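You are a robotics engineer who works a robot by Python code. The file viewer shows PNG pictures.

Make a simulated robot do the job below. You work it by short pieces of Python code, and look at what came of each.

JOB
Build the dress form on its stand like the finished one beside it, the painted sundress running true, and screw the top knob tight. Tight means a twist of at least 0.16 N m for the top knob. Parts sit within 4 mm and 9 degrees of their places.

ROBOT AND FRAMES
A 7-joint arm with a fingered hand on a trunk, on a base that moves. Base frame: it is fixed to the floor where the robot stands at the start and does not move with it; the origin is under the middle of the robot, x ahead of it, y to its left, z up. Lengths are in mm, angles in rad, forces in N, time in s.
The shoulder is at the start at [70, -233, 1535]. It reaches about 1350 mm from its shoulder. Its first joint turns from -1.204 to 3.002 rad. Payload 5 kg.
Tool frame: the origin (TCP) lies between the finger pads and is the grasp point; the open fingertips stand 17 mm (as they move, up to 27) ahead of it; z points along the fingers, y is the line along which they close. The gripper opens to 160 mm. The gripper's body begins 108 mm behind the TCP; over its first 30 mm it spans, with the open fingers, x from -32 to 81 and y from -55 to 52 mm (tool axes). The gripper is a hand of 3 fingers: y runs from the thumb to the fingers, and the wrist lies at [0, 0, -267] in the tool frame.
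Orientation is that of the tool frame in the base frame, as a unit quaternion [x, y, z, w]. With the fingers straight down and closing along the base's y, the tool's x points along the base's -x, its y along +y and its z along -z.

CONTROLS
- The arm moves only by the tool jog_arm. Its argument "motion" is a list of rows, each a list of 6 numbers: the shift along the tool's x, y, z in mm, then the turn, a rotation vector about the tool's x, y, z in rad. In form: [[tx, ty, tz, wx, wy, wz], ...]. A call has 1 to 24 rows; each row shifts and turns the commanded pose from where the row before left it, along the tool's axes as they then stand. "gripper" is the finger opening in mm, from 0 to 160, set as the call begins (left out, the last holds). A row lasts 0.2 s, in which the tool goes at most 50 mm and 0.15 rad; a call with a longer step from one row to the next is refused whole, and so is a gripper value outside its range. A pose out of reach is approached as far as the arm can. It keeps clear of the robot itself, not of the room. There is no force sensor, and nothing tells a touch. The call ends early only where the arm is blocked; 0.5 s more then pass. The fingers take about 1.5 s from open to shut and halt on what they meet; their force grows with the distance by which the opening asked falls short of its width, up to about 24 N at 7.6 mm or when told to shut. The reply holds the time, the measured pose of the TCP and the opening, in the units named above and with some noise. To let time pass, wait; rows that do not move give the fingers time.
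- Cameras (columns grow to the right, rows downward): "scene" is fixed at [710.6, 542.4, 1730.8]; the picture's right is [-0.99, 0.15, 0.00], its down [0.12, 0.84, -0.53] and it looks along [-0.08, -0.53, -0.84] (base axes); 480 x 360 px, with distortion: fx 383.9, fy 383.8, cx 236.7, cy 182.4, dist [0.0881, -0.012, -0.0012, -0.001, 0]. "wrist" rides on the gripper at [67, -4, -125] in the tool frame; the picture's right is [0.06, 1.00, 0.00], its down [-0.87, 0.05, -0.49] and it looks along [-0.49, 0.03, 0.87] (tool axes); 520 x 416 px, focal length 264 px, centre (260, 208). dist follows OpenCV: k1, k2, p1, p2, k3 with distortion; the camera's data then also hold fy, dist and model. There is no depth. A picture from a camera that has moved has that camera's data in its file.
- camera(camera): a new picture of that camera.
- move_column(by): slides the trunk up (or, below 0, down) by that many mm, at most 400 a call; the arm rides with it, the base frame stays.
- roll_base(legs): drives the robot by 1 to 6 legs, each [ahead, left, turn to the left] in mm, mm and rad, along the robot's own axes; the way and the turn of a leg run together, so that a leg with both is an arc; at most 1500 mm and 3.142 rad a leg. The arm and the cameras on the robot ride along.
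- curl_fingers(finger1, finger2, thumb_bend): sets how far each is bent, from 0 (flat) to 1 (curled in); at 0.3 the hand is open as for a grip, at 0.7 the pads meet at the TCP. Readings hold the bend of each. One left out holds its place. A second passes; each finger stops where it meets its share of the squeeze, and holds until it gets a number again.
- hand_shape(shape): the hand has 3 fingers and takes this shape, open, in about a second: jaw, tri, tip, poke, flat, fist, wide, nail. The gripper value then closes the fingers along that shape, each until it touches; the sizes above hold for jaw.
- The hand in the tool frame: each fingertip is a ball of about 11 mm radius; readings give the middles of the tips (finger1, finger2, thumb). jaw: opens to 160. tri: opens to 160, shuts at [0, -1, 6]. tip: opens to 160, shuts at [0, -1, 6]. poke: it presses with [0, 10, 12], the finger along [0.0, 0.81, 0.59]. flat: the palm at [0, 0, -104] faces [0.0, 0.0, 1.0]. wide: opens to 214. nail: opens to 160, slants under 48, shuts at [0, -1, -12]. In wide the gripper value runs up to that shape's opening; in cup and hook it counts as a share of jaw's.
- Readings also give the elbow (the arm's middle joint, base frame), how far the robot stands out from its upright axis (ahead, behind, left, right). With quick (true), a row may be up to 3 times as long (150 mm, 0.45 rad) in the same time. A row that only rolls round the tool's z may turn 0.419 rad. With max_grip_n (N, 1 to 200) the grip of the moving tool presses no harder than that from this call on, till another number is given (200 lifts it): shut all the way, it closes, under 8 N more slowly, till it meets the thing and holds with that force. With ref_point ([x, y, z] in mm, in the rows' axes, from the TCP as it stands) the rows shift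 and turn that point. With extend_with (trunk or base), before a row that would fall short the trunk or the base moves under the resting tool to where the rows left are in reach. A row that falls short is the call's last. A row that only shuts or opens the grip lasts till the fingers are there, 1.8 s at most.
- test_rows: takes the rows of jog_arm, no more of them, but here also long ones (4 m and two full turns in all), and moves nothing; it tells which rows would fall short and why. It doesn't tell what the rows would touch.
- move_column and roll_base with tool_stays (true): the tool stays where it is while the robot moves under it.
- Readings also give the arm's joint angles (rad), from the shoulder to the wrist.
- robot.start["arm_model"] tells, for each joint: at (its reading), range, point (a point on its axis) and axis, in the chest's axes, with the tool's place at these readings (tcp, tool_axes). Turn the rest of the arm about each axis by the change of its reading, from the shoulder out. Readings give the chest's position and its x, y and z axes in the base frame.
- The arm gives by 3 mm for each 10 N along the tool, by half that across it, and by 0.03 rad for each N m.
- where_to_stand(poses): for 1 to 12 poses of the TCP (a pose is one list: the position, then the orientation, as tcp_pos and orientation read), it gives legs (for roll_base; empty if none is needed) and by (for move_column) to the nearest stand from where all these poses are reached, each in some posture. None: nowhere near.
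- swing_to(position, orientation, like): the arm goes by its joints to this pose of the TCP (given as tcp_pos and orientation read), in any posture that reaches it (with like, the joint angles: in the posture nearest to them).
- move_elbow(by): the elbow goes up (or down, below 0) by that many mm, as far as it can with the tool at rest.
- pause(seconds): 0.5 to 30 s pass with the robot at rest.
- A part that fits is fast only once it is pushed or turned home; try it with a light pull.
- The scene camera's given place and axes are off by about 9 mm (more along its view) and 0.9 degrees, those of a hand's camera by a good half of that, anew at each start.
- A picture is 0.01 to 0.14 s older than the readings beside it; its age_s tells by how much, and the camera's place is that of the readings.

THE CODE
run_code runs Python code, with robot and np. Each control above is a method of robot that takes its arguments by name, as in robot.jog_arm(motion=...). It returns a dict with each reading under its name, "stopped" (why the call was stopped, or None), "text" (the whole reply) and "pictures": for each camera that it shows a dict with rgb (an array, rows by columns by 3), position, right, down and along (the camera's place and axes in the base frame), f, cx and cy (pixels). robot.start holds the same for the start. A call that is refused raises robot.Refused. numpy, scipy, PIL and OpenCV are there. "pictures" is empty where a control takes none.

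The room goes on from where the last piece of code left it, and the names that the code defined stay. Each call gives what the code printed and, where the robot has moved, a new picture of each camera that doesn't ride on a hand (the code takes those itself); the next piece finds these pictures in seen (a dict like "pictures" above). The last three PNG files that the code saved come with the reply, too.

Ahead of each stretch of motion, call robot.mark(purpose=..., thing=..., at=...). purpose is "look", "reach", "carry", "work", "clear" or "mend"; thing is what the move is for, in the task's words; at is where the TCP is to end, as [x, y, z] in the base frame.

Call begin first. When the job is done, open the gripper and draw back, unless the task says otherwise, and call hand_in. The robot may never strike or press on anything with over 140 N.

Request:
begin()

```text
The code runs in /workdir/runs/start0.
time_s: 0.0
tcp_pos: [912.6, -301.1, 1020.3]
orientation: [0.0, 1.0, 0.0, 0.001]
width: 159.9
shape: jaw
bend: [0.3, 0.3, 0.3]
fingertips: [[14.9, 89.8, 7.1], [-15.3, 90.1, 7.0], [0.3, -92.3, 5.0]]
joint angles: [0.616, 0.059, 0.033, 1.407, 0.065, -2.019, -1.691]
elbow: [421.8, -268.6, 1099.1]
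trunk travel left (down, up): [-925.0, 15.0]
robot x, y, heading: [-0.6, 2.5, 0.002]
stands out: [966.0, 280.0, 280.0, 408.0]
chest position: [7.4, -4.6, 1534.6]
chest axes: [[1.0, 0.0, -0.0048], [0.0, 1.0, 0.0029], [0.0048, -0.0029, 1.0]]
at 0 s; pictures: scene
```

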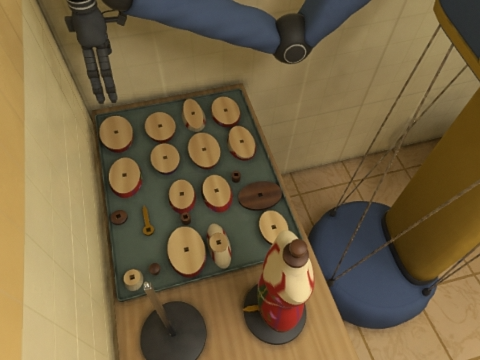

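```python
from PIL import Image
import cv2, json
print(robot.start.keys())
for k,v in robot.start.items():
    if k not in('pictures',): print(k, v)
r=robot.camera(camera='scene'); s=r['pictures']['scene']
print({k:v for k,v in s.items() if k!='rgb'})
Image.fromarray(s['rgb']).resize((1440,1080),Image.LANCZOS).save('s.png')
r=robot.camera(camera='wrist'); w=r['pictures']['wrist']
print({k:v for k,v in w.items() if k!='rgb'})
Image.fromarray(w['rgb']).resize((1300,1040),Image.LANCZOS).save('w.png')
```

```text
dict_keys(['stopped', 'text', 'time_s', 'tcp_pos', 'orientation', 'width', 'shape', 'bend', 'fingertips', 'joint angles', 'elbow', 'trunk travel left (down, up)', 'robot x, y, heading', 'stands out', 'chest position', 'chest axes', 'pictures', 'arm_model'])
stopped None
text time_s: 0.0
tcp_pos: [912.6, -301.1, 1020.3]
orientation: [0.0, 1.0, 0.0, 0.001]
width: 159.9
shape: jaw
bend: [0.3, 0.3, 0.3]
fingertips: [[14.9, 89.8, 7.1], [-15.3, 90.1, 7.0], [0.3, -92.3, 5.0]]
joint angles: [0.616, 0.059, 0.033, 1.407, 0.065, -2.019, -1.691]
elbow: [421.8, -268.6, 1099.1]
trunk travel left (down, up): [-925.0, 15.0]
robot x, y, heading: [-0.6, 2.5, 0.002]
stands out: [966.0, 280.0, 280.0, 408.0]
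chest position: [7.4, -4.6, 1534.6]
chest axes: [[1.0, 0.0, -0.0048], [0.0, 1.0, 0.0029], [0.0048, -0.0029, 1.0]]
time_s 0.0
tcp_pos [912.6, -301.1, 1020.3]
orientation [0.0, 1.0, 0.0, 0.001]
width 159.9
shape jaw
bend [0.3, 0.3, 0.3]
fingertips [[14.9, 89.8, 7.1], [-15.3, 90.1, 7.0], [0.3, -92.3, 5.0]]
joint angles [0.616, 0.059, 0.033, 1.407, 0.065, -2.019, -1.691]
elbow [421.8, -268.6, 1099.1]
trunk travel left (down, up) [-925.0, 15.0]
robot x, y, heading [-0.6, 2.5, 0.002]
stands out [966.0, 280.0, 280.0, 408.0]
chest position [7.4, -4.6, 1534.6]
chest axes [[1.0, 0.0, -0.0048], [0.0, 1.0, 0.0029], [0.0048, -0.0029, 1.0]]
arm_model {'at': [0.61575, 0.05986, 0.03281, 1.40691, 0.06493, -2.01882, -1.69053], 'range': [[-1.15192, 2.96706], [-0.40143, 2.56563], [-2.56563, 2.56563], [0.03491, 2.51327], [-1.46608, 1.46608], [-2.00713, 2.00713], [-3.00197, 3.00197]], 'point': [[62.7, -140.8, 1.3], [62.7, -228.8, 1.5], [160.5, -239.3, -135.3], [419.3, -264.9, -432.5], [815.8, -284.3, -278.6], [899.7, -294.2, -236.8], [900.3, -294.5, -291.8]], 'axis': [[0.0, -1.0, 0.0029], [-0.8136, -0.0017, -0.5814], [0.5804, -0.0622, -0.812], [-0.0615, -0.9976, 0.0324], [0.4402, -0.0562, -0.8962], [-0.1194, -0.9928, 0.0036], [0.0113, -0.005, -0.9999]], 'slides': [False, False, False, False, False, False, False], 'tcp': [902.7, -295.6, -503.5], 'tool_axes': [[-0.9999, 0.0, -0.0113], [0.0, 1.0, -0.005], [0.0113, -0.005, -0.9999]]}
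{'position': array([ 710.6,  542.4, 1730.8]), 'right': array([-0.9893,  0.1456,  0.    ]), 'down': array([ 0.123 ,  0.836 , -0.5348]), 'along': array([-0.0778, -0.5291, -0.845 ]), 'f': 383.9, 'cx': 236.7, 'cy': 182.4, 'fy': 383.8, 'dist': array([ 0.0881, -0.012 , -0.0012, -0.001 ,  0.    ]), 'model': 'radial', 'age_s': 0.034}
{'position': array([ 846. , -305.8, 1144.4]), 'right': array([-6.250e-02,  9.981e-01,  8.000e-04]), 'down': array([0.868 , 0.0539, 0.4936]), 'along': array([ 0.4926,  0.0316, -0.8697]), 'f': 264.5, 'cx': 260.0, 'cy': 208.0, 'age_s': 0.043}
at 0 s; pictures: s.png, w.png
```

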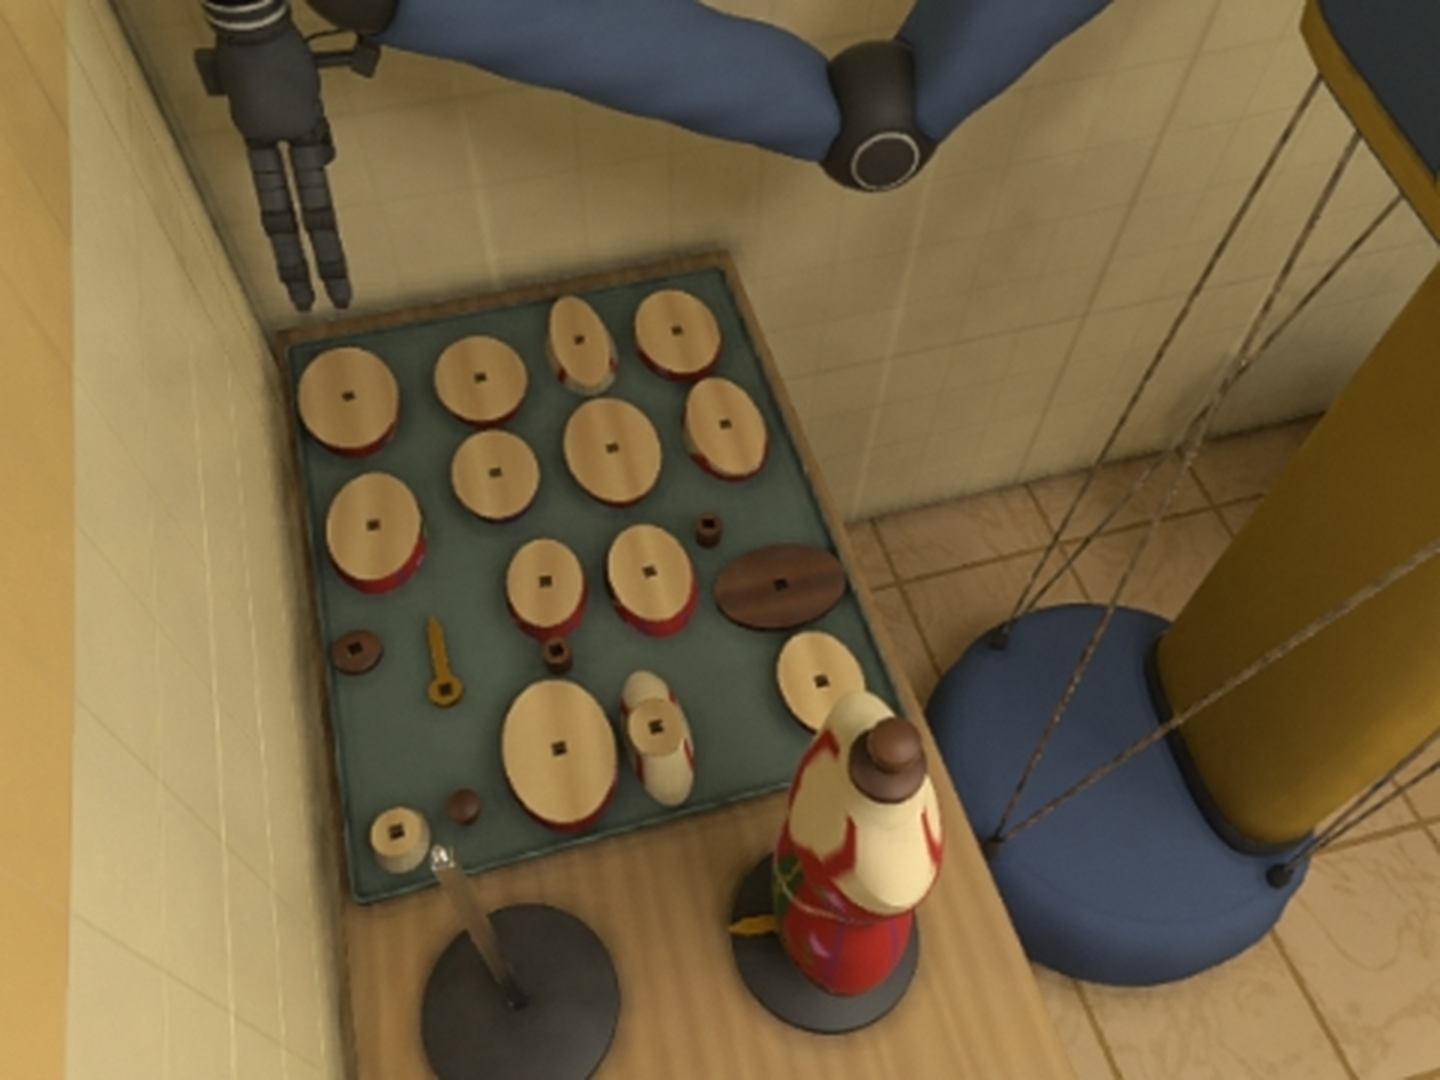

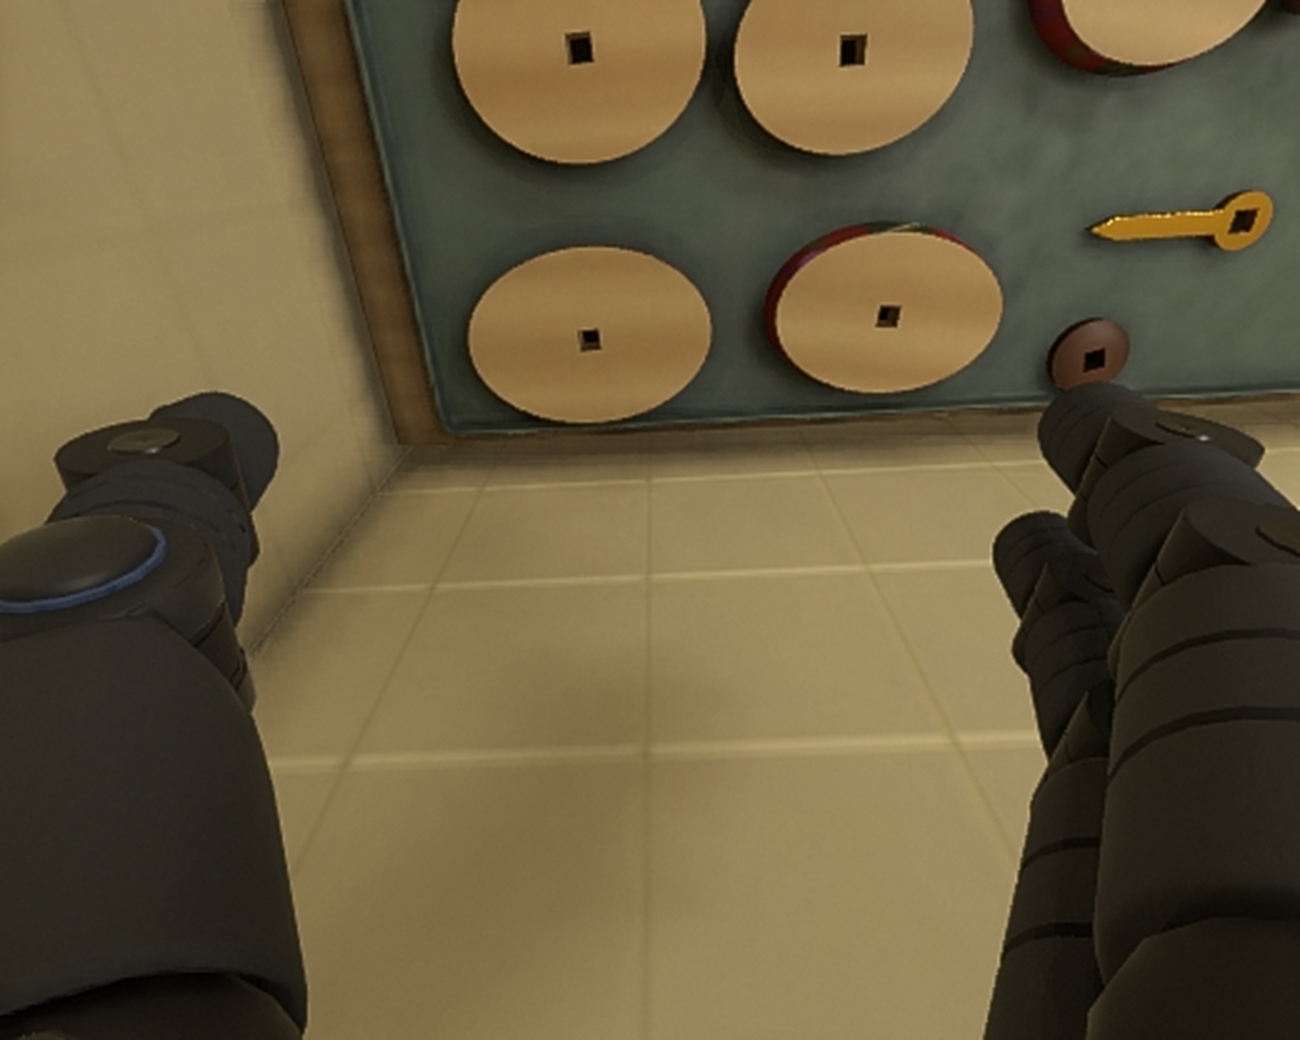

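```python
def avg(cam,n=12):
    ims=[];p=None
    for i in range(n):
        p=robot.camera(camera=cam)['pictures'][cam]; ims.append(p['rgb'].astype(np.float32))
    p=dict(p); p['rgb']=np.mean(ims,0); return p
def crop(p,box,k,name,gamma=1.0):
    a=p['rgb'] if isinstance(p,dict) else p
    a=np.clip(255*(np.clip(a,0,255)/255.)**gamma,0,255)
    x0,y0,x1,y1=box
    c=cv2.resize(a[y0:y1,x0:x1].astype(np.float32),None,fx=k,fy=k,interpolation=cv2.INTER_CUBIC)
    c=np.clip(c,0,255).astype(np.uint8)
    if name: Image.fromarray(c).save(name)
    return c
S0=avg('scene',16); W0=avg('wrist',6)
crop(S0,(85,75,305,230),6,'a.png',0.75)
crop(S0,(100,195,330,360),6,'b.png',0.75)
crop(S0,(230,215,330,355),9,'c.png',0.75)
```

```text
at 0 s; pictures: a.png, b.png, c.png
```

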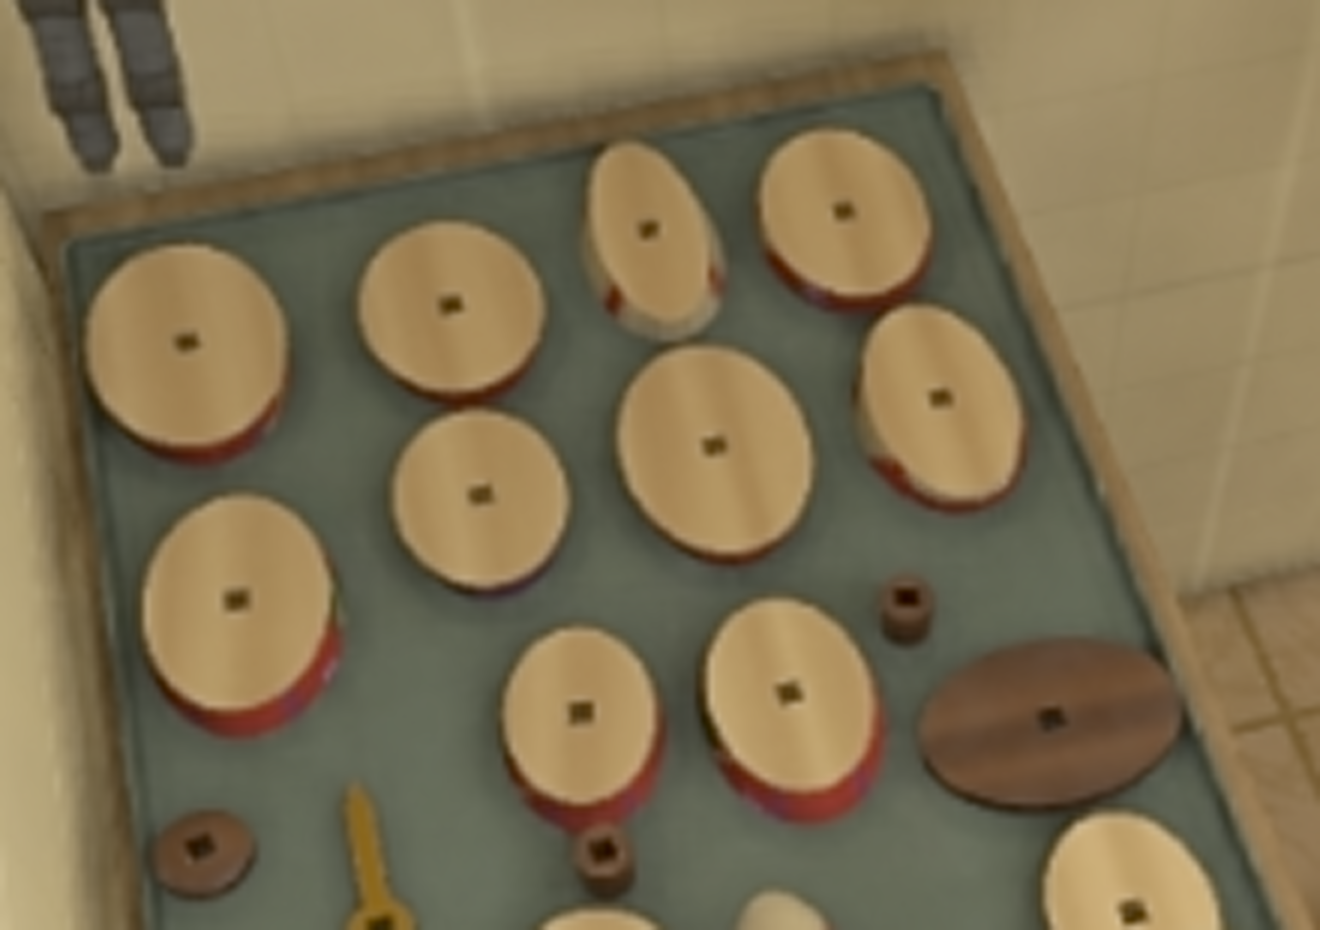

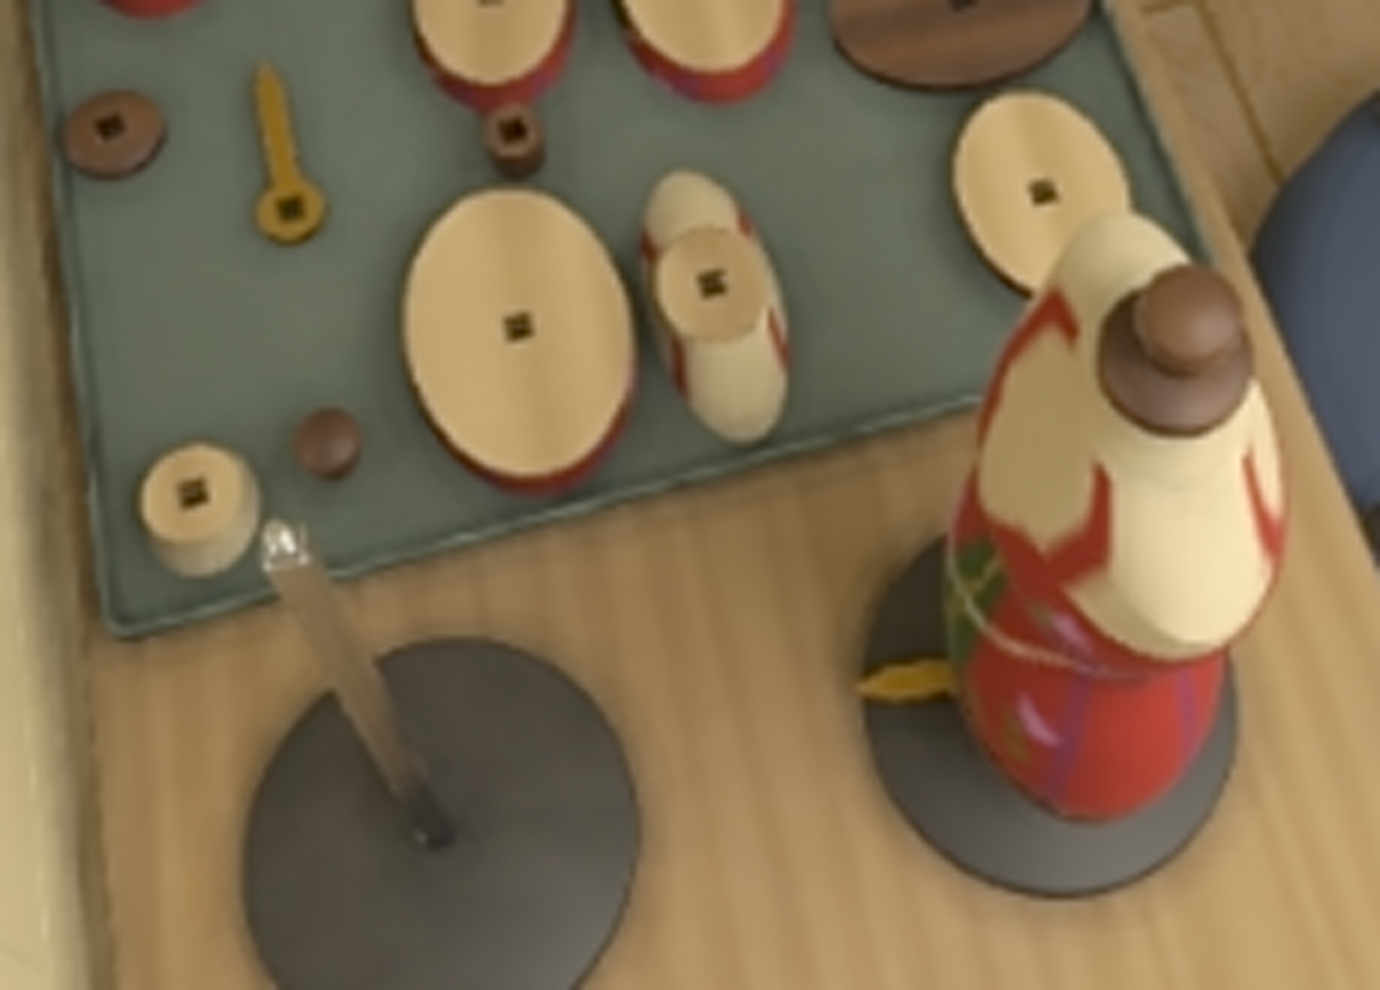

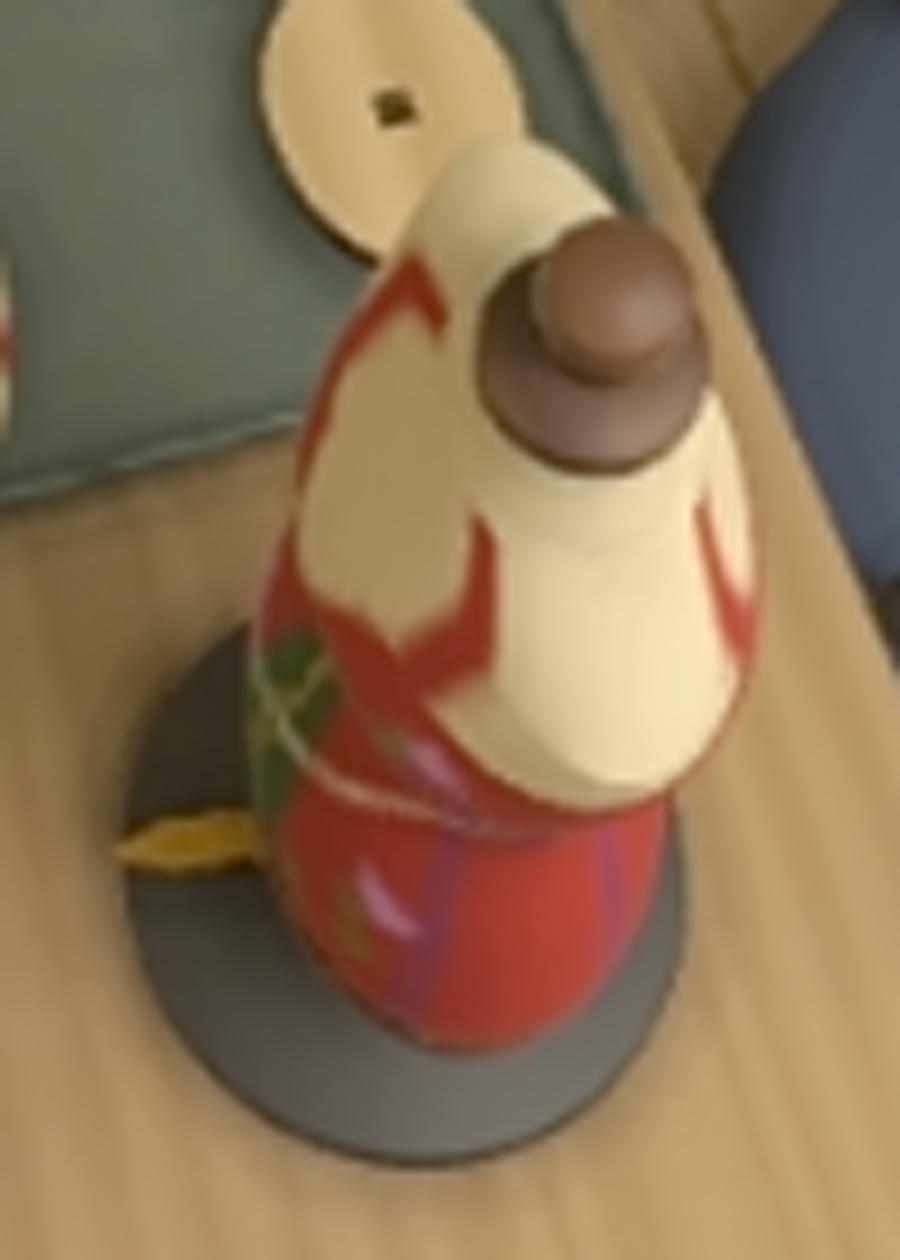

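```python
from scipy.spatial.transform import Rotation as Rot
from scipy.optimize import least_squares
np.set_printoptions(precision=2,suppress=True,linewidth=160)
def camR(p): return np.stack([p['right'],p['down'],p['along']],1)
def ray(p,uv):
    uv=np.atleast_2d(np.array(uv,float))
    if 'dist' in p:
        K=np.array([[p['f'],0,p['cx']],[0,p.get('fy',p['f']),p['cy']],[0,0,1]])
        n=cv2.undistortPoints(uv.reshape(-1,1,2),K,np.array(p['dist'],float)).reshape(-1,2)
    else: n=(uv-[p['cx'],p['cy']])/p['f']
    d=np.c_[n,np.ones(len(n))]@camR(p).T
    return d/np.linalg.norm(d,axis=1,keepdims=True)
def proj(p,X):
    X=np.atleast_2d(np.array(X,float)); c=(X-p['position'])@camR(p)
    x=c[:,0]/c[:,2]; y=c[:,1]/c[:,2]
    if 'dist' in p:
        k1,k2,p1,p2,k3=p['dist']; r2=x*x+y*y; q=1+k1*r2+k2*r2*r2+k3*r2**3
        x,y=x*q+2*p1*x*y+p2*(r2+2*x*x), y*q+p1*(r2+2*y*y)+2*p2*x*y
    return np.c_[p['f']*x+p['cx'],p.get('fy',p['f'])*y+p['cy']]
def onz(p,uv,z):
    d=ray(p,uv); t=(z-p['position'][2])/d[:,2]; return p['position']+d*t[:,None]
def tri(obs):
    A=np.zeros((3,3));b=np.zeros(3)
    for p,uv in obs:
        d=ray(p,uv)[0]; M=np.eye(3)-np.outer(d,d); A+=M;b+=M@p['position']
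    X=np.linalg.solve(A,b)
    return X,[float(np.linalg.norm(np.cross(X-p['position'],ray(p,uv)[0]))) for p,uv in obs]
pairs={'A':((348.5,396),(590,339)),'H':((373,525),(888,316)),'B':((480,377),(579,48)),'E':((495,472),(852,50)),'ptr':((445,690),(1243,220)),'cap':((355,649),(1094,359)),'matc':((288,345),(443,433)),'tabc':((276,331),(398,444))}
for k,(a,b) in pairs.items():
    print(k,*tri([(S0,(np.array(a)+.5)/3-.5),(W0,(np.array(b)+.5)/2.5-.5)]))
```

```text
A [ 969.92 -336.59  730.49] [16.44194507227278, 16.441945072272826]
H [ 941.81 -155.67  738.24] [15.511854718550582, 15.511854718551012]
B [ 823.85 -337.97  749.06] [17.65054951284702, 17.650549512847007]
E [ 815.03 -205.37  746.42] [16.460174565343845, 16.460174565343824]
ptr [876.23  37.04 732.02] [14.575798802354809, 14.575798802354917]
cap [959.93 -17.02 732.48] [14.332632744602567, 14.332632744602664]
matc [1050.19 -446.63  699.92] [14.393995029594803, 14.393995029594851]
tabc [1070.78 -488.76  680.17] [15.347833960227641, 15.347833960228114]
at 0 s; pictures: none, as the robot has not moved
```

```python
st=robot.start
def TR(r): return np.array(r['tcp_pos'],float),Rot.from_quat(r['orientation']).as_matrix()
t,R=TR(st)
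tips=np.array(st['fingertips'])@R.T+t
print(tips); print(proj(S0,tips)*3+1); print(proj(W0,tips)*2.5+.75)
zt=720
for k,uv in {'rodbase':(172.3,333.5),'formbase':(275,313),'matc1':(118,301),'matc2':(96,115),'matc3':(241,89),'tabedge':(345,330),'tabc':(243,84)}.items():
    print(k,onz(S0,uv,zt+10))
def vert(p,uv,xy):
    d=ray(p,uv)[0]; o=p['position']; s=np.dot(np.array(xy)-o[:2],d[:2])/np.dot(d[:2],d[:2]); return o+s*d
print(vert(S0,(147.3,285.5),onz(S0,(172.3,333.5),zt+10)[0,:2]))
print(vert(S0,(298.3,247.5),onz(S0,(275,313),zt+10)[0,:2]))
crop(S0,(50,0,150,110),10,'a.png',0.6)
```

```text
[[ 897.71 -211.3  1013.17]
 [ 927.91 -211.   1013.33]
 [ 912.31 -393.4  1015.3 ]]
[[363.63 285.06]
 [326.85 288.51]
 [346.99 141.82]]
[[1072.67  452.15]
 [1026.46  569.15]
 [ 224.34  470.11]]
rodbase [[837.37 325.04 730.  ]]
formbase [[579.61 315.14 730.  ]]
matc1 [[969.39 225.73 730.  ]]
matc2 [[1053.74 -423.27  730.  ]]
matc3 [[ 544.7  -478.09  730.  ]]
tabedge [[418.37 377.6  730.  ]]
tabc [[ 533.64 -501.99  730.  ]]
[ 829.59  320.87 1088.08]
[ 577.27  316.52 1151.2 ]
at 0 s; pictures: a.png
```

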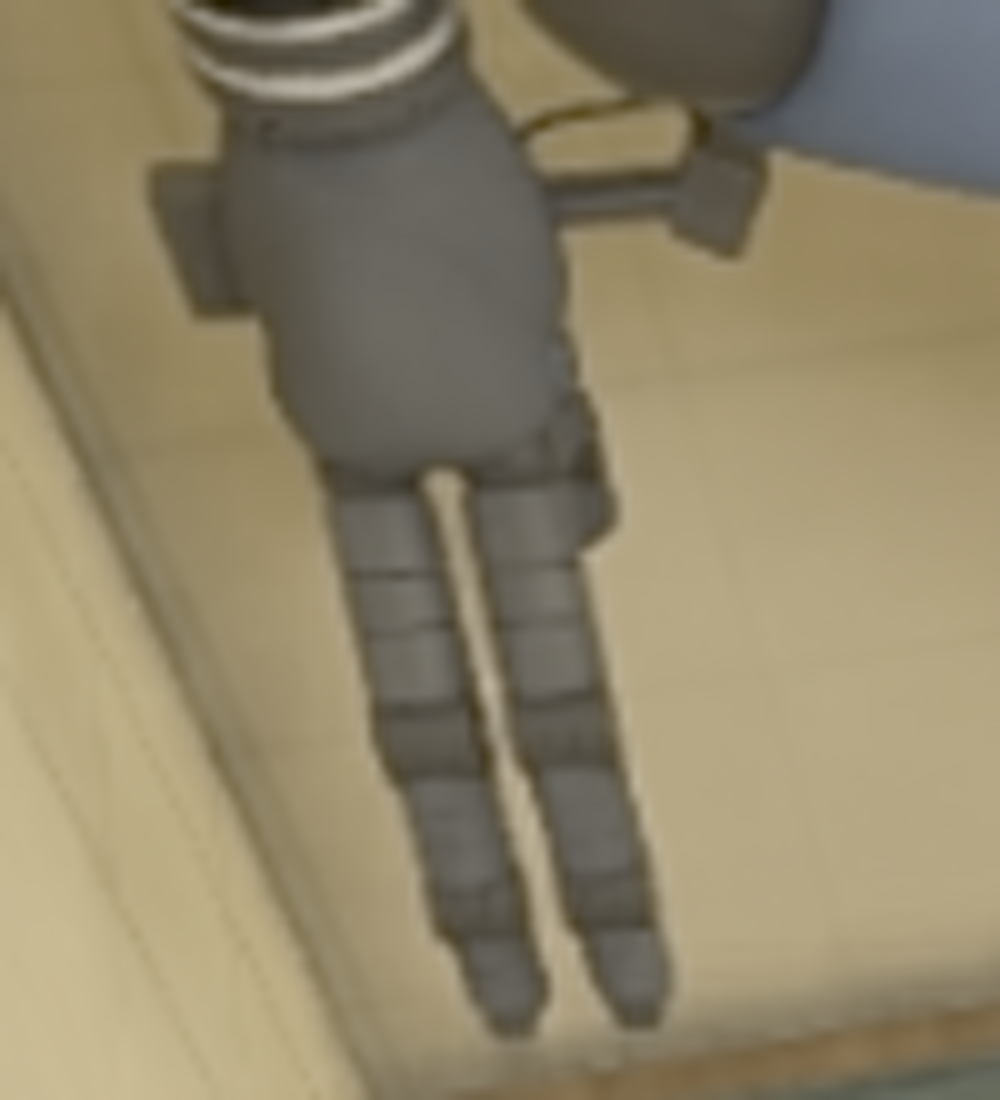

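```python
from scipy.spatial.transform import Slerp
import pickle,time
def Rz(a): return Rot.from_euler('z',a,degrees=True).as_matrix()
def Ry(a): return Rot.from_euler('y',a,degrees=True).as_matrix()
def Rx(a): return Rot.from_euler('x',a,degrees=True).as_matrix()
R0=np.diag([-1.,1,-1])
def ori(az,tilt=0,roll=0):
    # hand leans so that the fingers point toward azimuth az by tilt; camera on the low/back side
    return Rz(az)@Ry(-tilt)@R0@Rz(roll)
print(ori(0,30)[:,2],ori(90,30)[:,2],ori(90,30)[:,0])
rs=[robot.camera(camera='wrist') for i in range(8)]
print(rs[0].keys())
print(np.array([r['tcp_pos'] for r in rs]).std(0),np.array([r['orientation'] for r in rs])*1000)
for r in rs[:3]:
    t,R=TR(r); p=r['pictures']['wrist']; print(R.T@(p['position']-t), (R.T@camR(p)).ravel()*100, p['position'])
CMD=[np.mean([r['tcp_pos'] for r in rs],0),R0.copy()]
def rows_from(poses,start=None):
    t,R=start if start is not None else CMD
    out=[]
    for t2,R2 in poses:
        out.append(list(R.T@(np.array(t2)-t))+list(Rot.from_matrix(R.T@R2).as_rotvec())); t,R=np.array(t2,float),R2
    return [[float(x) for x in r] for r in out]
def test(poses,start=None):
    r=robot.test_rows(motion=rows_from(poses,start)); return r['text']
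print(test([((640,-300,900),ori(0,15)),((600,0,900),ori(0,15))]))
print(test([((837,322,1140),ori(90,0))]))
print(test([((837,322,1140),ori(97,25)),((837,322,760),ori(97,25))]))
print(test([((837,322,1140),ori(-83,25)),((837,322,760),ori(-83,25))]))
```

```text
[ 0.5   0.   -0.87] [ 0.    0.5  -0.87] [-0.   -0.87 -0.5 ]
dict_keys(['stopped', 'text', 'taken', 'pictures'])
Traceback (most recent call last):
  File "code5", line 14, in <module>
    print(np.array([r['tcp_pos'] for r in rs]).std(0),np.array([r['orientation'] for r in rs])*1000)
                    ~^^^^^^^^^^^
KeyError: 'tcp_pos'
at 0 s; pictures: none, as the robot has not moved
```

```python
print(rs[0]['text'],rs[0]['taken'])
print(np.array([r['pictures']['wrist']['position'] for r in rs]))
print(np.array([r['pictures']['wrist']['along'] for r in rs])*1000)
t,R=TR(st); p=rs[0]['pictures']['wrist']; print(R.T@(p['position']-t), (R.T@camR(p))*100)
CMD=[np.array(st['tcp_pos'],float),R0.copy()]
def rows_from(poses,start=None):
    t,R=start if start is not None else CMD
    out=[]
    for t2,R2 in poses:
        out.append(list(R.T@(np.array(t2)-t))+list(Rot.from_matrix(R.T@R2).as_rotvec())); t,R=np.array(t2,float),R2
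    return [[float(x) for x in r] for r in out]
def test(poses,start=None):
    r=robot.test_rows(motion=rows_from(poses,start)); return r
r=test([((640,-300,900),ori(0,15)),((600,0,900),ori(0,15))]);print(r)
print(test([((837,322,1140),ori(90,0))])['text'])
print(test([((837,322,1140),ori(97,25)),((837,322,760),ori(97,25))])['text'])
print(test([((837,322,1140),ori(-83,25)),((837,322,760),ori(-83,25))])['text'])
```

```text
taken 
[[ 846.  -305.8 1144.4]
 [ 846.  -305.8 1144.4]
 [ 846.  -305.8 1144.4]
 [ 846.  -305.8 1144.4]
 [ 846.  -305.8 1144.4]
 [ 846.  -305.8 1144.4]
 [ 846.  -305.8 1144.4]
 [ 846.  -305.8 1144.4]]
[[ 492.6   31.6 -869.7]
 [ 492.6   31.6 -869.7]
 [ 492.6   31.6 -869.7]
 [ 492.6   31.6 -869.7]
 [ 492.6   31.6 -869.7]
 [ 492.6   31.6 -869.7]
 [ 492.6   31.6 -869.7]
 [ 492.6   31.6 -869.7]]
[  66.35   -4.7  -124.23] [[  6.25 -86.9  -49.09]
 [ 99.81   5.39   3.16]
 [ -0.09 -49.19  87.07]]
{'stopped': None, 'text': 'every row is in reach\nfingertips at the last pose, as now bent (base frame): [[586.0, 91.0, 890.0], [615.0, 91.0, 898.0], [600.0, -91.0, 896.0]]', 'every row is in reach': '', 'fingertips at the last pose, as now bent (base frame)': [[586.0, 91.0, 890.0], [615.0, 91.0, 898.0], [600.0, -91.0, 896.0]], 'pictures': {}}
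would fall short: row 1 (row 1: joint 6 at its end (1 is at the shoulder); short by 627.0 mm and 1.536 rad; another posture of the arm reaches the last pose; with extend_with the robot looks for a place from which the rows are in reach)
fingertips at the last pose, as now bent (base frame): [[745.0, 308.0, 1134.0], [745.0, 338.0, 1134.0], [927.0, 323.0, 1137.0]]
would fall short: row 1, 2 (row 1: joint 6 at its end (1 is at the shoulder); short by 603.0 mm and 1.641 rad; another posture of the arm reaches the last pose; with extend_with the robot looks for a place from which the rows are in reach)
fingertips at the last pose, as now bent (base frame): [[748.0, 301.0, 749.0], [745.0, 328.0, 761.0], [927.0, 336.0, 757.0]]
would fall short: row 1, 2 (row 1: joint 6 at its end (1 is at the shoulder); short by 603.0 mm and 1.414 rad; no clear posture reaches the last pose from here; it does with the base 141.0 mm ahead and 141.0 to the left; with extend_with the robot looks for a place from which the rows are in reach)
fingertips at the last pose, as now bent (base frame): [[924.0, 344.0, 749.0], [928.0, 317.0, 762.0], [745.0, 309.0, 757.0]]
at 0 s; pictures: scene
```

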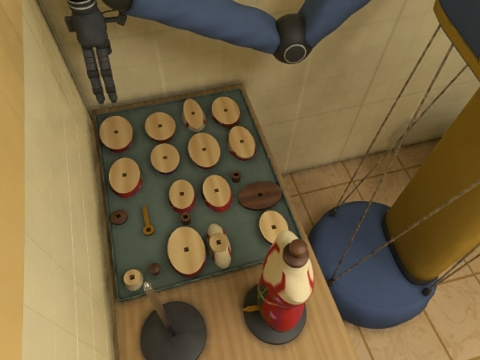

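```python
AM=st['arm_model']; q0=np.array(AM['at']); RNG=np.array(AM['range']); PT=np.array(AM['point']); AX=np.array(AM['axis']); AX/=np.linalg.norm(AX,axis=1,keepdims=True)
TA=np.array(AM['tool_axes']).T; u_,s_,v_=np.linalg.svd(TA); TA=u_@v_
CH=[np.array(st['chest position']),np.array(st['chest axes']).T]
def fk(q,ch=None):
    ch=ch or CH
    R=np.eye(3);t=np.zeros(3);pts=[]
    for i in range(7):
        pts.append(R@PT[i]+t)
        Ri=Rot.from_rotvec(AX[i]*(q[i]-q0[i])).as_matrix()
        t=t+R@(PT[i]-Ri@PT[i]); R=R@Ri
    return ch[0]+ch[1]@(R@np.array(AM['tcp'])+t), ch[1]@R@TA, np.array(pts)@ch[1].T+ch[0]
print(fk(q0))
def ik(t,R,qi=None,ch=None,w=0.5):
    qi=q0 if qi is None else np.array(qi)
    qi=np.clip(qi,RNG[:,0]+1e-3,RNG[:,1]-1e-3)
    def f(q):
        a,b,_=fk(q,ch); return np.r_[a-t,300*Rot.from_matrix(b.T@R).as_rotvec(),w*(q-qi)]
    s=least_squares(f,qi,bounds=(RNG[:,0],RNG[:,1])); 
    return s.x,np.linalg.norm(s.fun[:6]),fk(s.x,ch)[2][3]
for nm,t,R in [('rod top down',(837,322,1140),ori(90,0)),('rod top down',(837,322,1140),ori(-90,0)),('rod top +Y',(837,322,1140),ori(97,25)),('rod low +Y',(837,322,760),ori(97,25)),('rod top -Y',(837,322,1140),ori(-83,25)),('rod low -Y',(837,322,760),ori(-83,25)),
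   ('A -Y',(970,-340,735),ori(-83,25)),('A dn',(970,-340,735),ori(-83,0)),('D -Y',(600,-380,735),ori(-83,25)),('K -Y',(540,80,735),ori(-83,25)),('N',(930,170,735),ori(0,25))]:
    q,e,el=ik(np.array(t,float),R); print(nm,q,round(e,1),el)
```

```text
(array([ 907.68, -298.74, 1025.91]), array([[-1.  ,  0.  ,  0.01],
       [ 0.  ,  1.  , -0.  ],
       [-0.01, -0.  , -1.  ]]), array([[  70.11, -145.4 , 1535.19],
       [  70.11, -233.4 , 1535.14],
       [ 167.25, -243.51, 1397.84],
       [ 424.62, -268.25, 1099.32],
       [ 821.86, -288.09, 1251.26],
       [ 905.96, -298.11, 1292.63],
       [ 906.3 , -298.25, 1237.62]]))
rod top down [ 0.83 -0.4  -0.64  1.13  0.52 -2.01 -2.89] 18.5 [ 464.74    6.85 1213.61]
rod top down [ 0.83 -0.4  -0.64  1.13  0.52 -2.01  0.25] 18.5 [ 464.81    6.86 1213.7 ]
rod top +Y [ 0.65 -0.4  -0.48  1.41  0.51 -1.98 -3.  ] 71.4 [ 405.83    2.01 1149.52]
rod low +Y [ 0.65 -0.4  -0.06  0.61 -0.46 -1.21 -2.53] 0.0 [ 414.48  -13.73 1147.86]
rod top -Y [ 0.93 -0.4  -0.86  0.95  0.23 -2.01  0.42] 53.9 [ 491.1    12.23 1253.6 ]
rod low -Y [ 0.76 -0.4  -0.87  0.55 -0.23 -1.48  0.94] 63.0 [ 435.     12.54 1184.14]
A -Y [ 0.77  0.01 -0.31  0.5   0.66 -1.21 -0.53] 0.0 [ 485.51 -229.81 1155.31]
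A dn [ 0.79  0.01  0.19  0.54  0.47 -1.3  -0.72] 0.0 [ 494.57 -248.4  1165.75]
D -Y [ 0.11  0.53 -0.69  1.68  0.87 -1.71 -0.34] 0.0 [ 154.94 -494.25 1043.63]
K -Y [ 0.45  0.11 -1.37  1.47  0.75 -1.99  0.36] 0.0 [ 321.17 -259.18 1032.02]
N [ 0.54 -0.28 -0.49  0.81  0.37 -1.01 -1.37] 0.0 [ 372.76  -61.17 1092.91]
at 0 s; pictures: none, as the robot has not moved
```

```python
p=rs[0]['pictures']['wrist']
MT0=np.array([67.,-4,-125]); t,R=TR(st); MR0=R.T@camR(p); u_,s_,v_=np.linalg.svd(MR0); MR0=u_@v_
LAST=[st]; PICS={'W0':W0,'S0':S0}
def interp(way,step=45,rstep=0.135,start=None):
    t,R=start if start is not None else CMD; out=[]
    for w in way:
        t2=np.array(w[0],float); R2=w[1] if w[1] is not None else R
        s=w[2] if len(w)>2 else step
        rv=Rot.from_matrix(R.T@R2).as_rotvec()
        n=max(1,int(np.ceil(max(np.linalg.norm(t2-t)/s,np.linalg.norm(rv)/rstep)-1e-9)))
        for i in range(1,n+1): out.append((t+(t2-t)*i/n,R@Rot.from_rotvec(rv*i/n).as_matrix()))
        t,R=t2,R2
    return out
def run(poses,gripper=None,verbose=True,**kw):
    r=None
    nc=int(np.ceil(len(poses)/24)); k=int(np.ceil(len(poses)/nc))
    for i in range(0,len(poses),k):
        ch=poses[i:i+k]; a=dict(kw)
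        if gripper is not None and i==0: a['gripper']=float(gripper)
        r=robot.jog_arm(motion=rows_from(ch),**a); LAST[0]=r
        CMD[0],CMD[1]=np.array(ch[-1][0],float),ch[-1][1]
        t,R=TR(r); e=t-CMD[0]; er=Rot.from_matrix(R@CMD[1].T).as_rotvec()
        if verbose or r['stopped']: print('t',r['time_s'],'tcp',t,'err',e,'rot',np.degrees(er),'w',r['width'],'q',r['joint angles'],'elbow',r['elbow'],r['stopped'])
        if r['stopped'] or np.linalg.norm(e)>8:
            print(r['text']); raise RuntimeError('off')
    return r
def go(way,gripper=None,step=45,**kw): return run(interp(way,step),gripper,**kw)
def snap(name,n=4,cam='wrist'):
    p=avg(cam,n); p['cmd']=(CMD[0].copy(),CMD[1].copy()); p['read']={k:v for k,v in LAST[0].items() if k not in('pictures','text')}; PICS[name]=p; return p
def show(p,name='w.png',k=2.5,gamma=0.8,flip=False):
    a=p['rgb']
    if flip: a=a[::-1,::-1]
    crop(a,(0,0,a.shape[1],a.shape[0]),k,name,gamma)
print(test([((720,-230,920),ori(0,12)),((520,-150,900),ori(15,20)),((440,140,860),ori(50,55)),((700,100,860),ori(115,55))])['text'])
robot.mark(purpose='look',thing='slices on the mat',at=[720,-230,920])
r=go([((720,-230,920),ori(0,12))])
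print(r['text'],r['pictures'].keys())
p=snap('P1'); show(p); print(p['position'],CMD[0]+CMD[1]@MT0)
snap('S1',6,'scene');
```

```text
would fall short: row 3, 4 (row 3: the arm would meet the robot's body; short by 300.0 mm and 0.855 rad; another posture of the arm reaches the last pose; with extend_with the robot looks for a place from which the rows are in reach)
fingertips at the last pose, as now bent (base frame): [[619.0, 60.0, 845.0], [611.0, 76.0, 869.0], [781.0, 143.0, 859.0]]
t 2.5 tcp [ 719.4 -229.7  921.4] err [-0.6  0.3  1.4] rot [-0.1   0.07 -0.13] w 159.9 q [0.134, 0.033, -0.058, 1.908, 0.098, -1.831, -1.604] elbow [184.9, -250.1, 987.9] None
time_s: 2.5
tcp_pos: [719.4, -229.7, 921.4]
orientation: [0.001, 0.995, -0.001, 0.104]
width: 159.9
shape: jaw
bend: [0.3, 0.3, 0.3]
fingertips: [[14.4, 90.3, 6.4], [-15.0, 89.6, 6.1], [0.3, -92.3, 5.0]]
joint angles: [0.134, 0.033, -0.058, 1.908, 0.098, -1.831, -1.604]
elbow: [184.9, -250.1, 987.9]
joints allow a turn about the tool's z of: [5.236, -1.571]
trunk travel left (down, up): [-925.0, 15.0]
robot x, y, heading: [-0.7, 2.5, 0.002]
stands out: [749.0, 280.0, 280.0, 335.0]
chest position: [4.0, -4.6, 1534.5]
chest axes: [[1.0, -0.0001, -0.0029], [0.0001, 1.0, 0.0026], [0.0029, -0.0026, 1.0]] dict_keys([])
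[ 629.2 -231.8 1030. ] [ 628.48 -234.   1028.34]
at 2 s; pictures: scene, w.png
```

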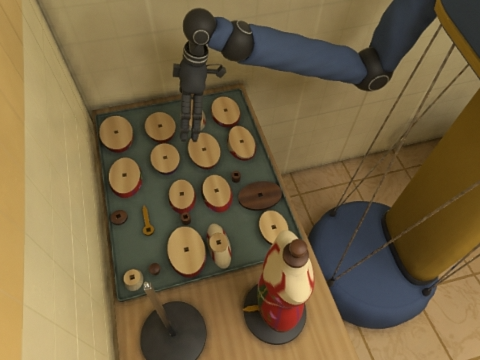

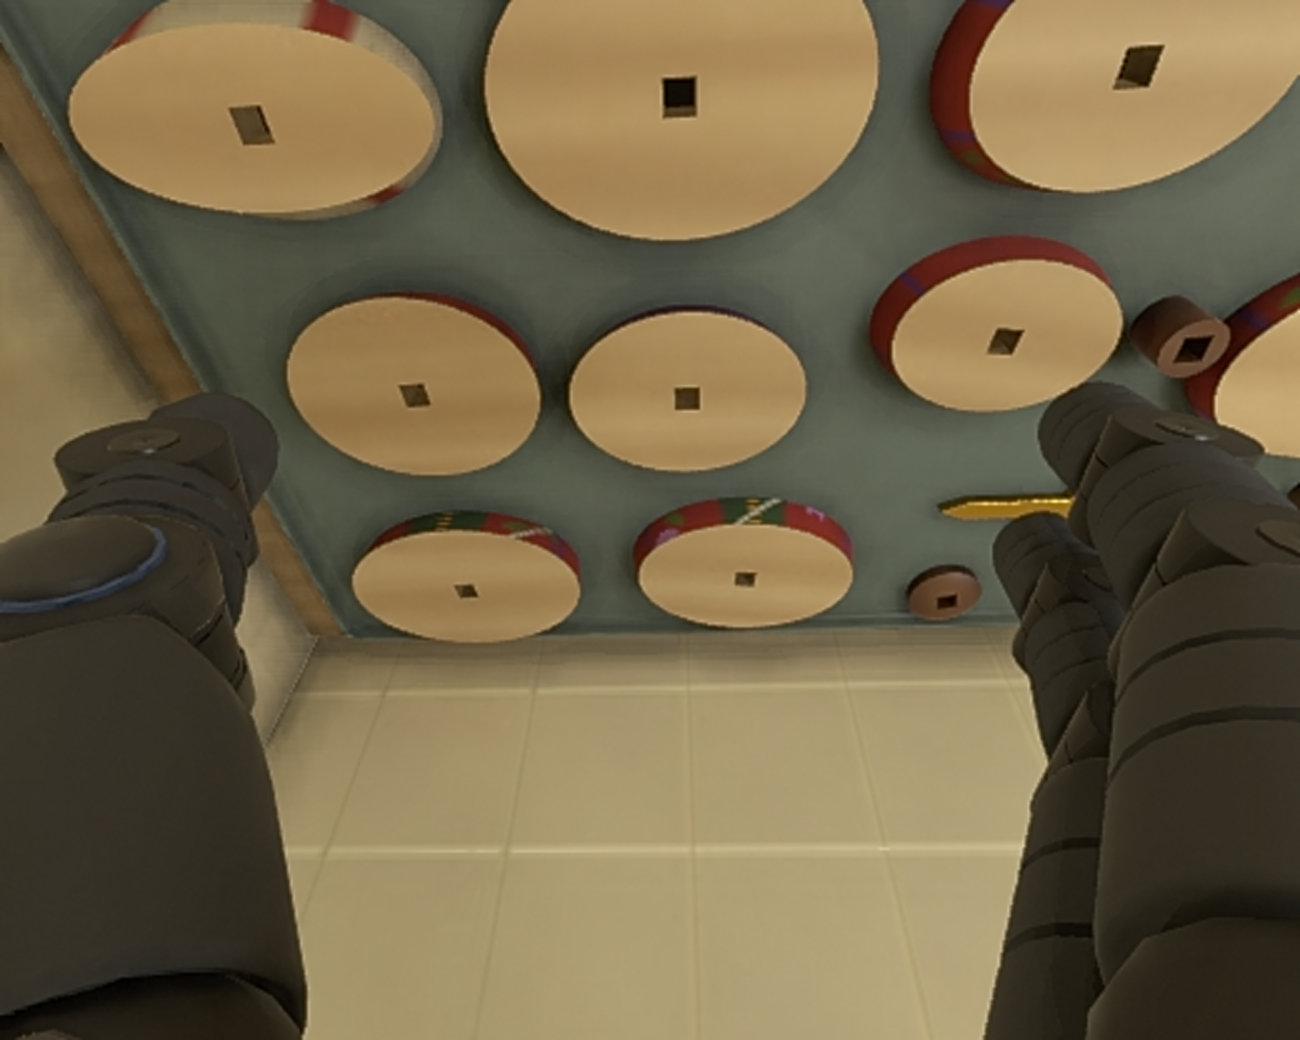

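```python
def mount(p):
    t,R=TR(p['read']); return R.T@(p['position']-t), np.degrees(Rot.from_matrix(MR0.T@R.T@camR(p)).as_rotvec())
print(mount(p))
print(test([((520,-240,890),ori(0,20))])['text'])
robot.mark(purpose='look',thing='slices on the mat',at=[520,-240,890])
r=go([((520,-240,890),ori(0,20))])
p=snap('P2'); show(p,flip=True); print(mount(p))
snap('S2',6,'scene');
```

```text
(array([  65.79,   -2.49, -124.9 ]), array([-0.04, -0.01, -0.09]))
every row is in reach
fingertips at the last pose, as now bent (base frame): [[507.0, -149.0, 880.0], [535.0, -149.0, 890.0], [521.0, -331.0, 886.0]]
t 4.7 tcp [ 518.8 -240.9  891.6] err [-1.2 -0.9  1.6] rot [ 0.15 -0.04 -0.21] w 159.9 q [-0.316, 0.028, -0.031, 2.262, 0.117, -1.593, -1.644] elbow [-69.5, -250.0, 991.1] None
(array([  65.3 ,   -4.02, -123.56]), array([-0.03,  0.1 , -0.04]))
at 5 s; pictures: scene, w.png
```

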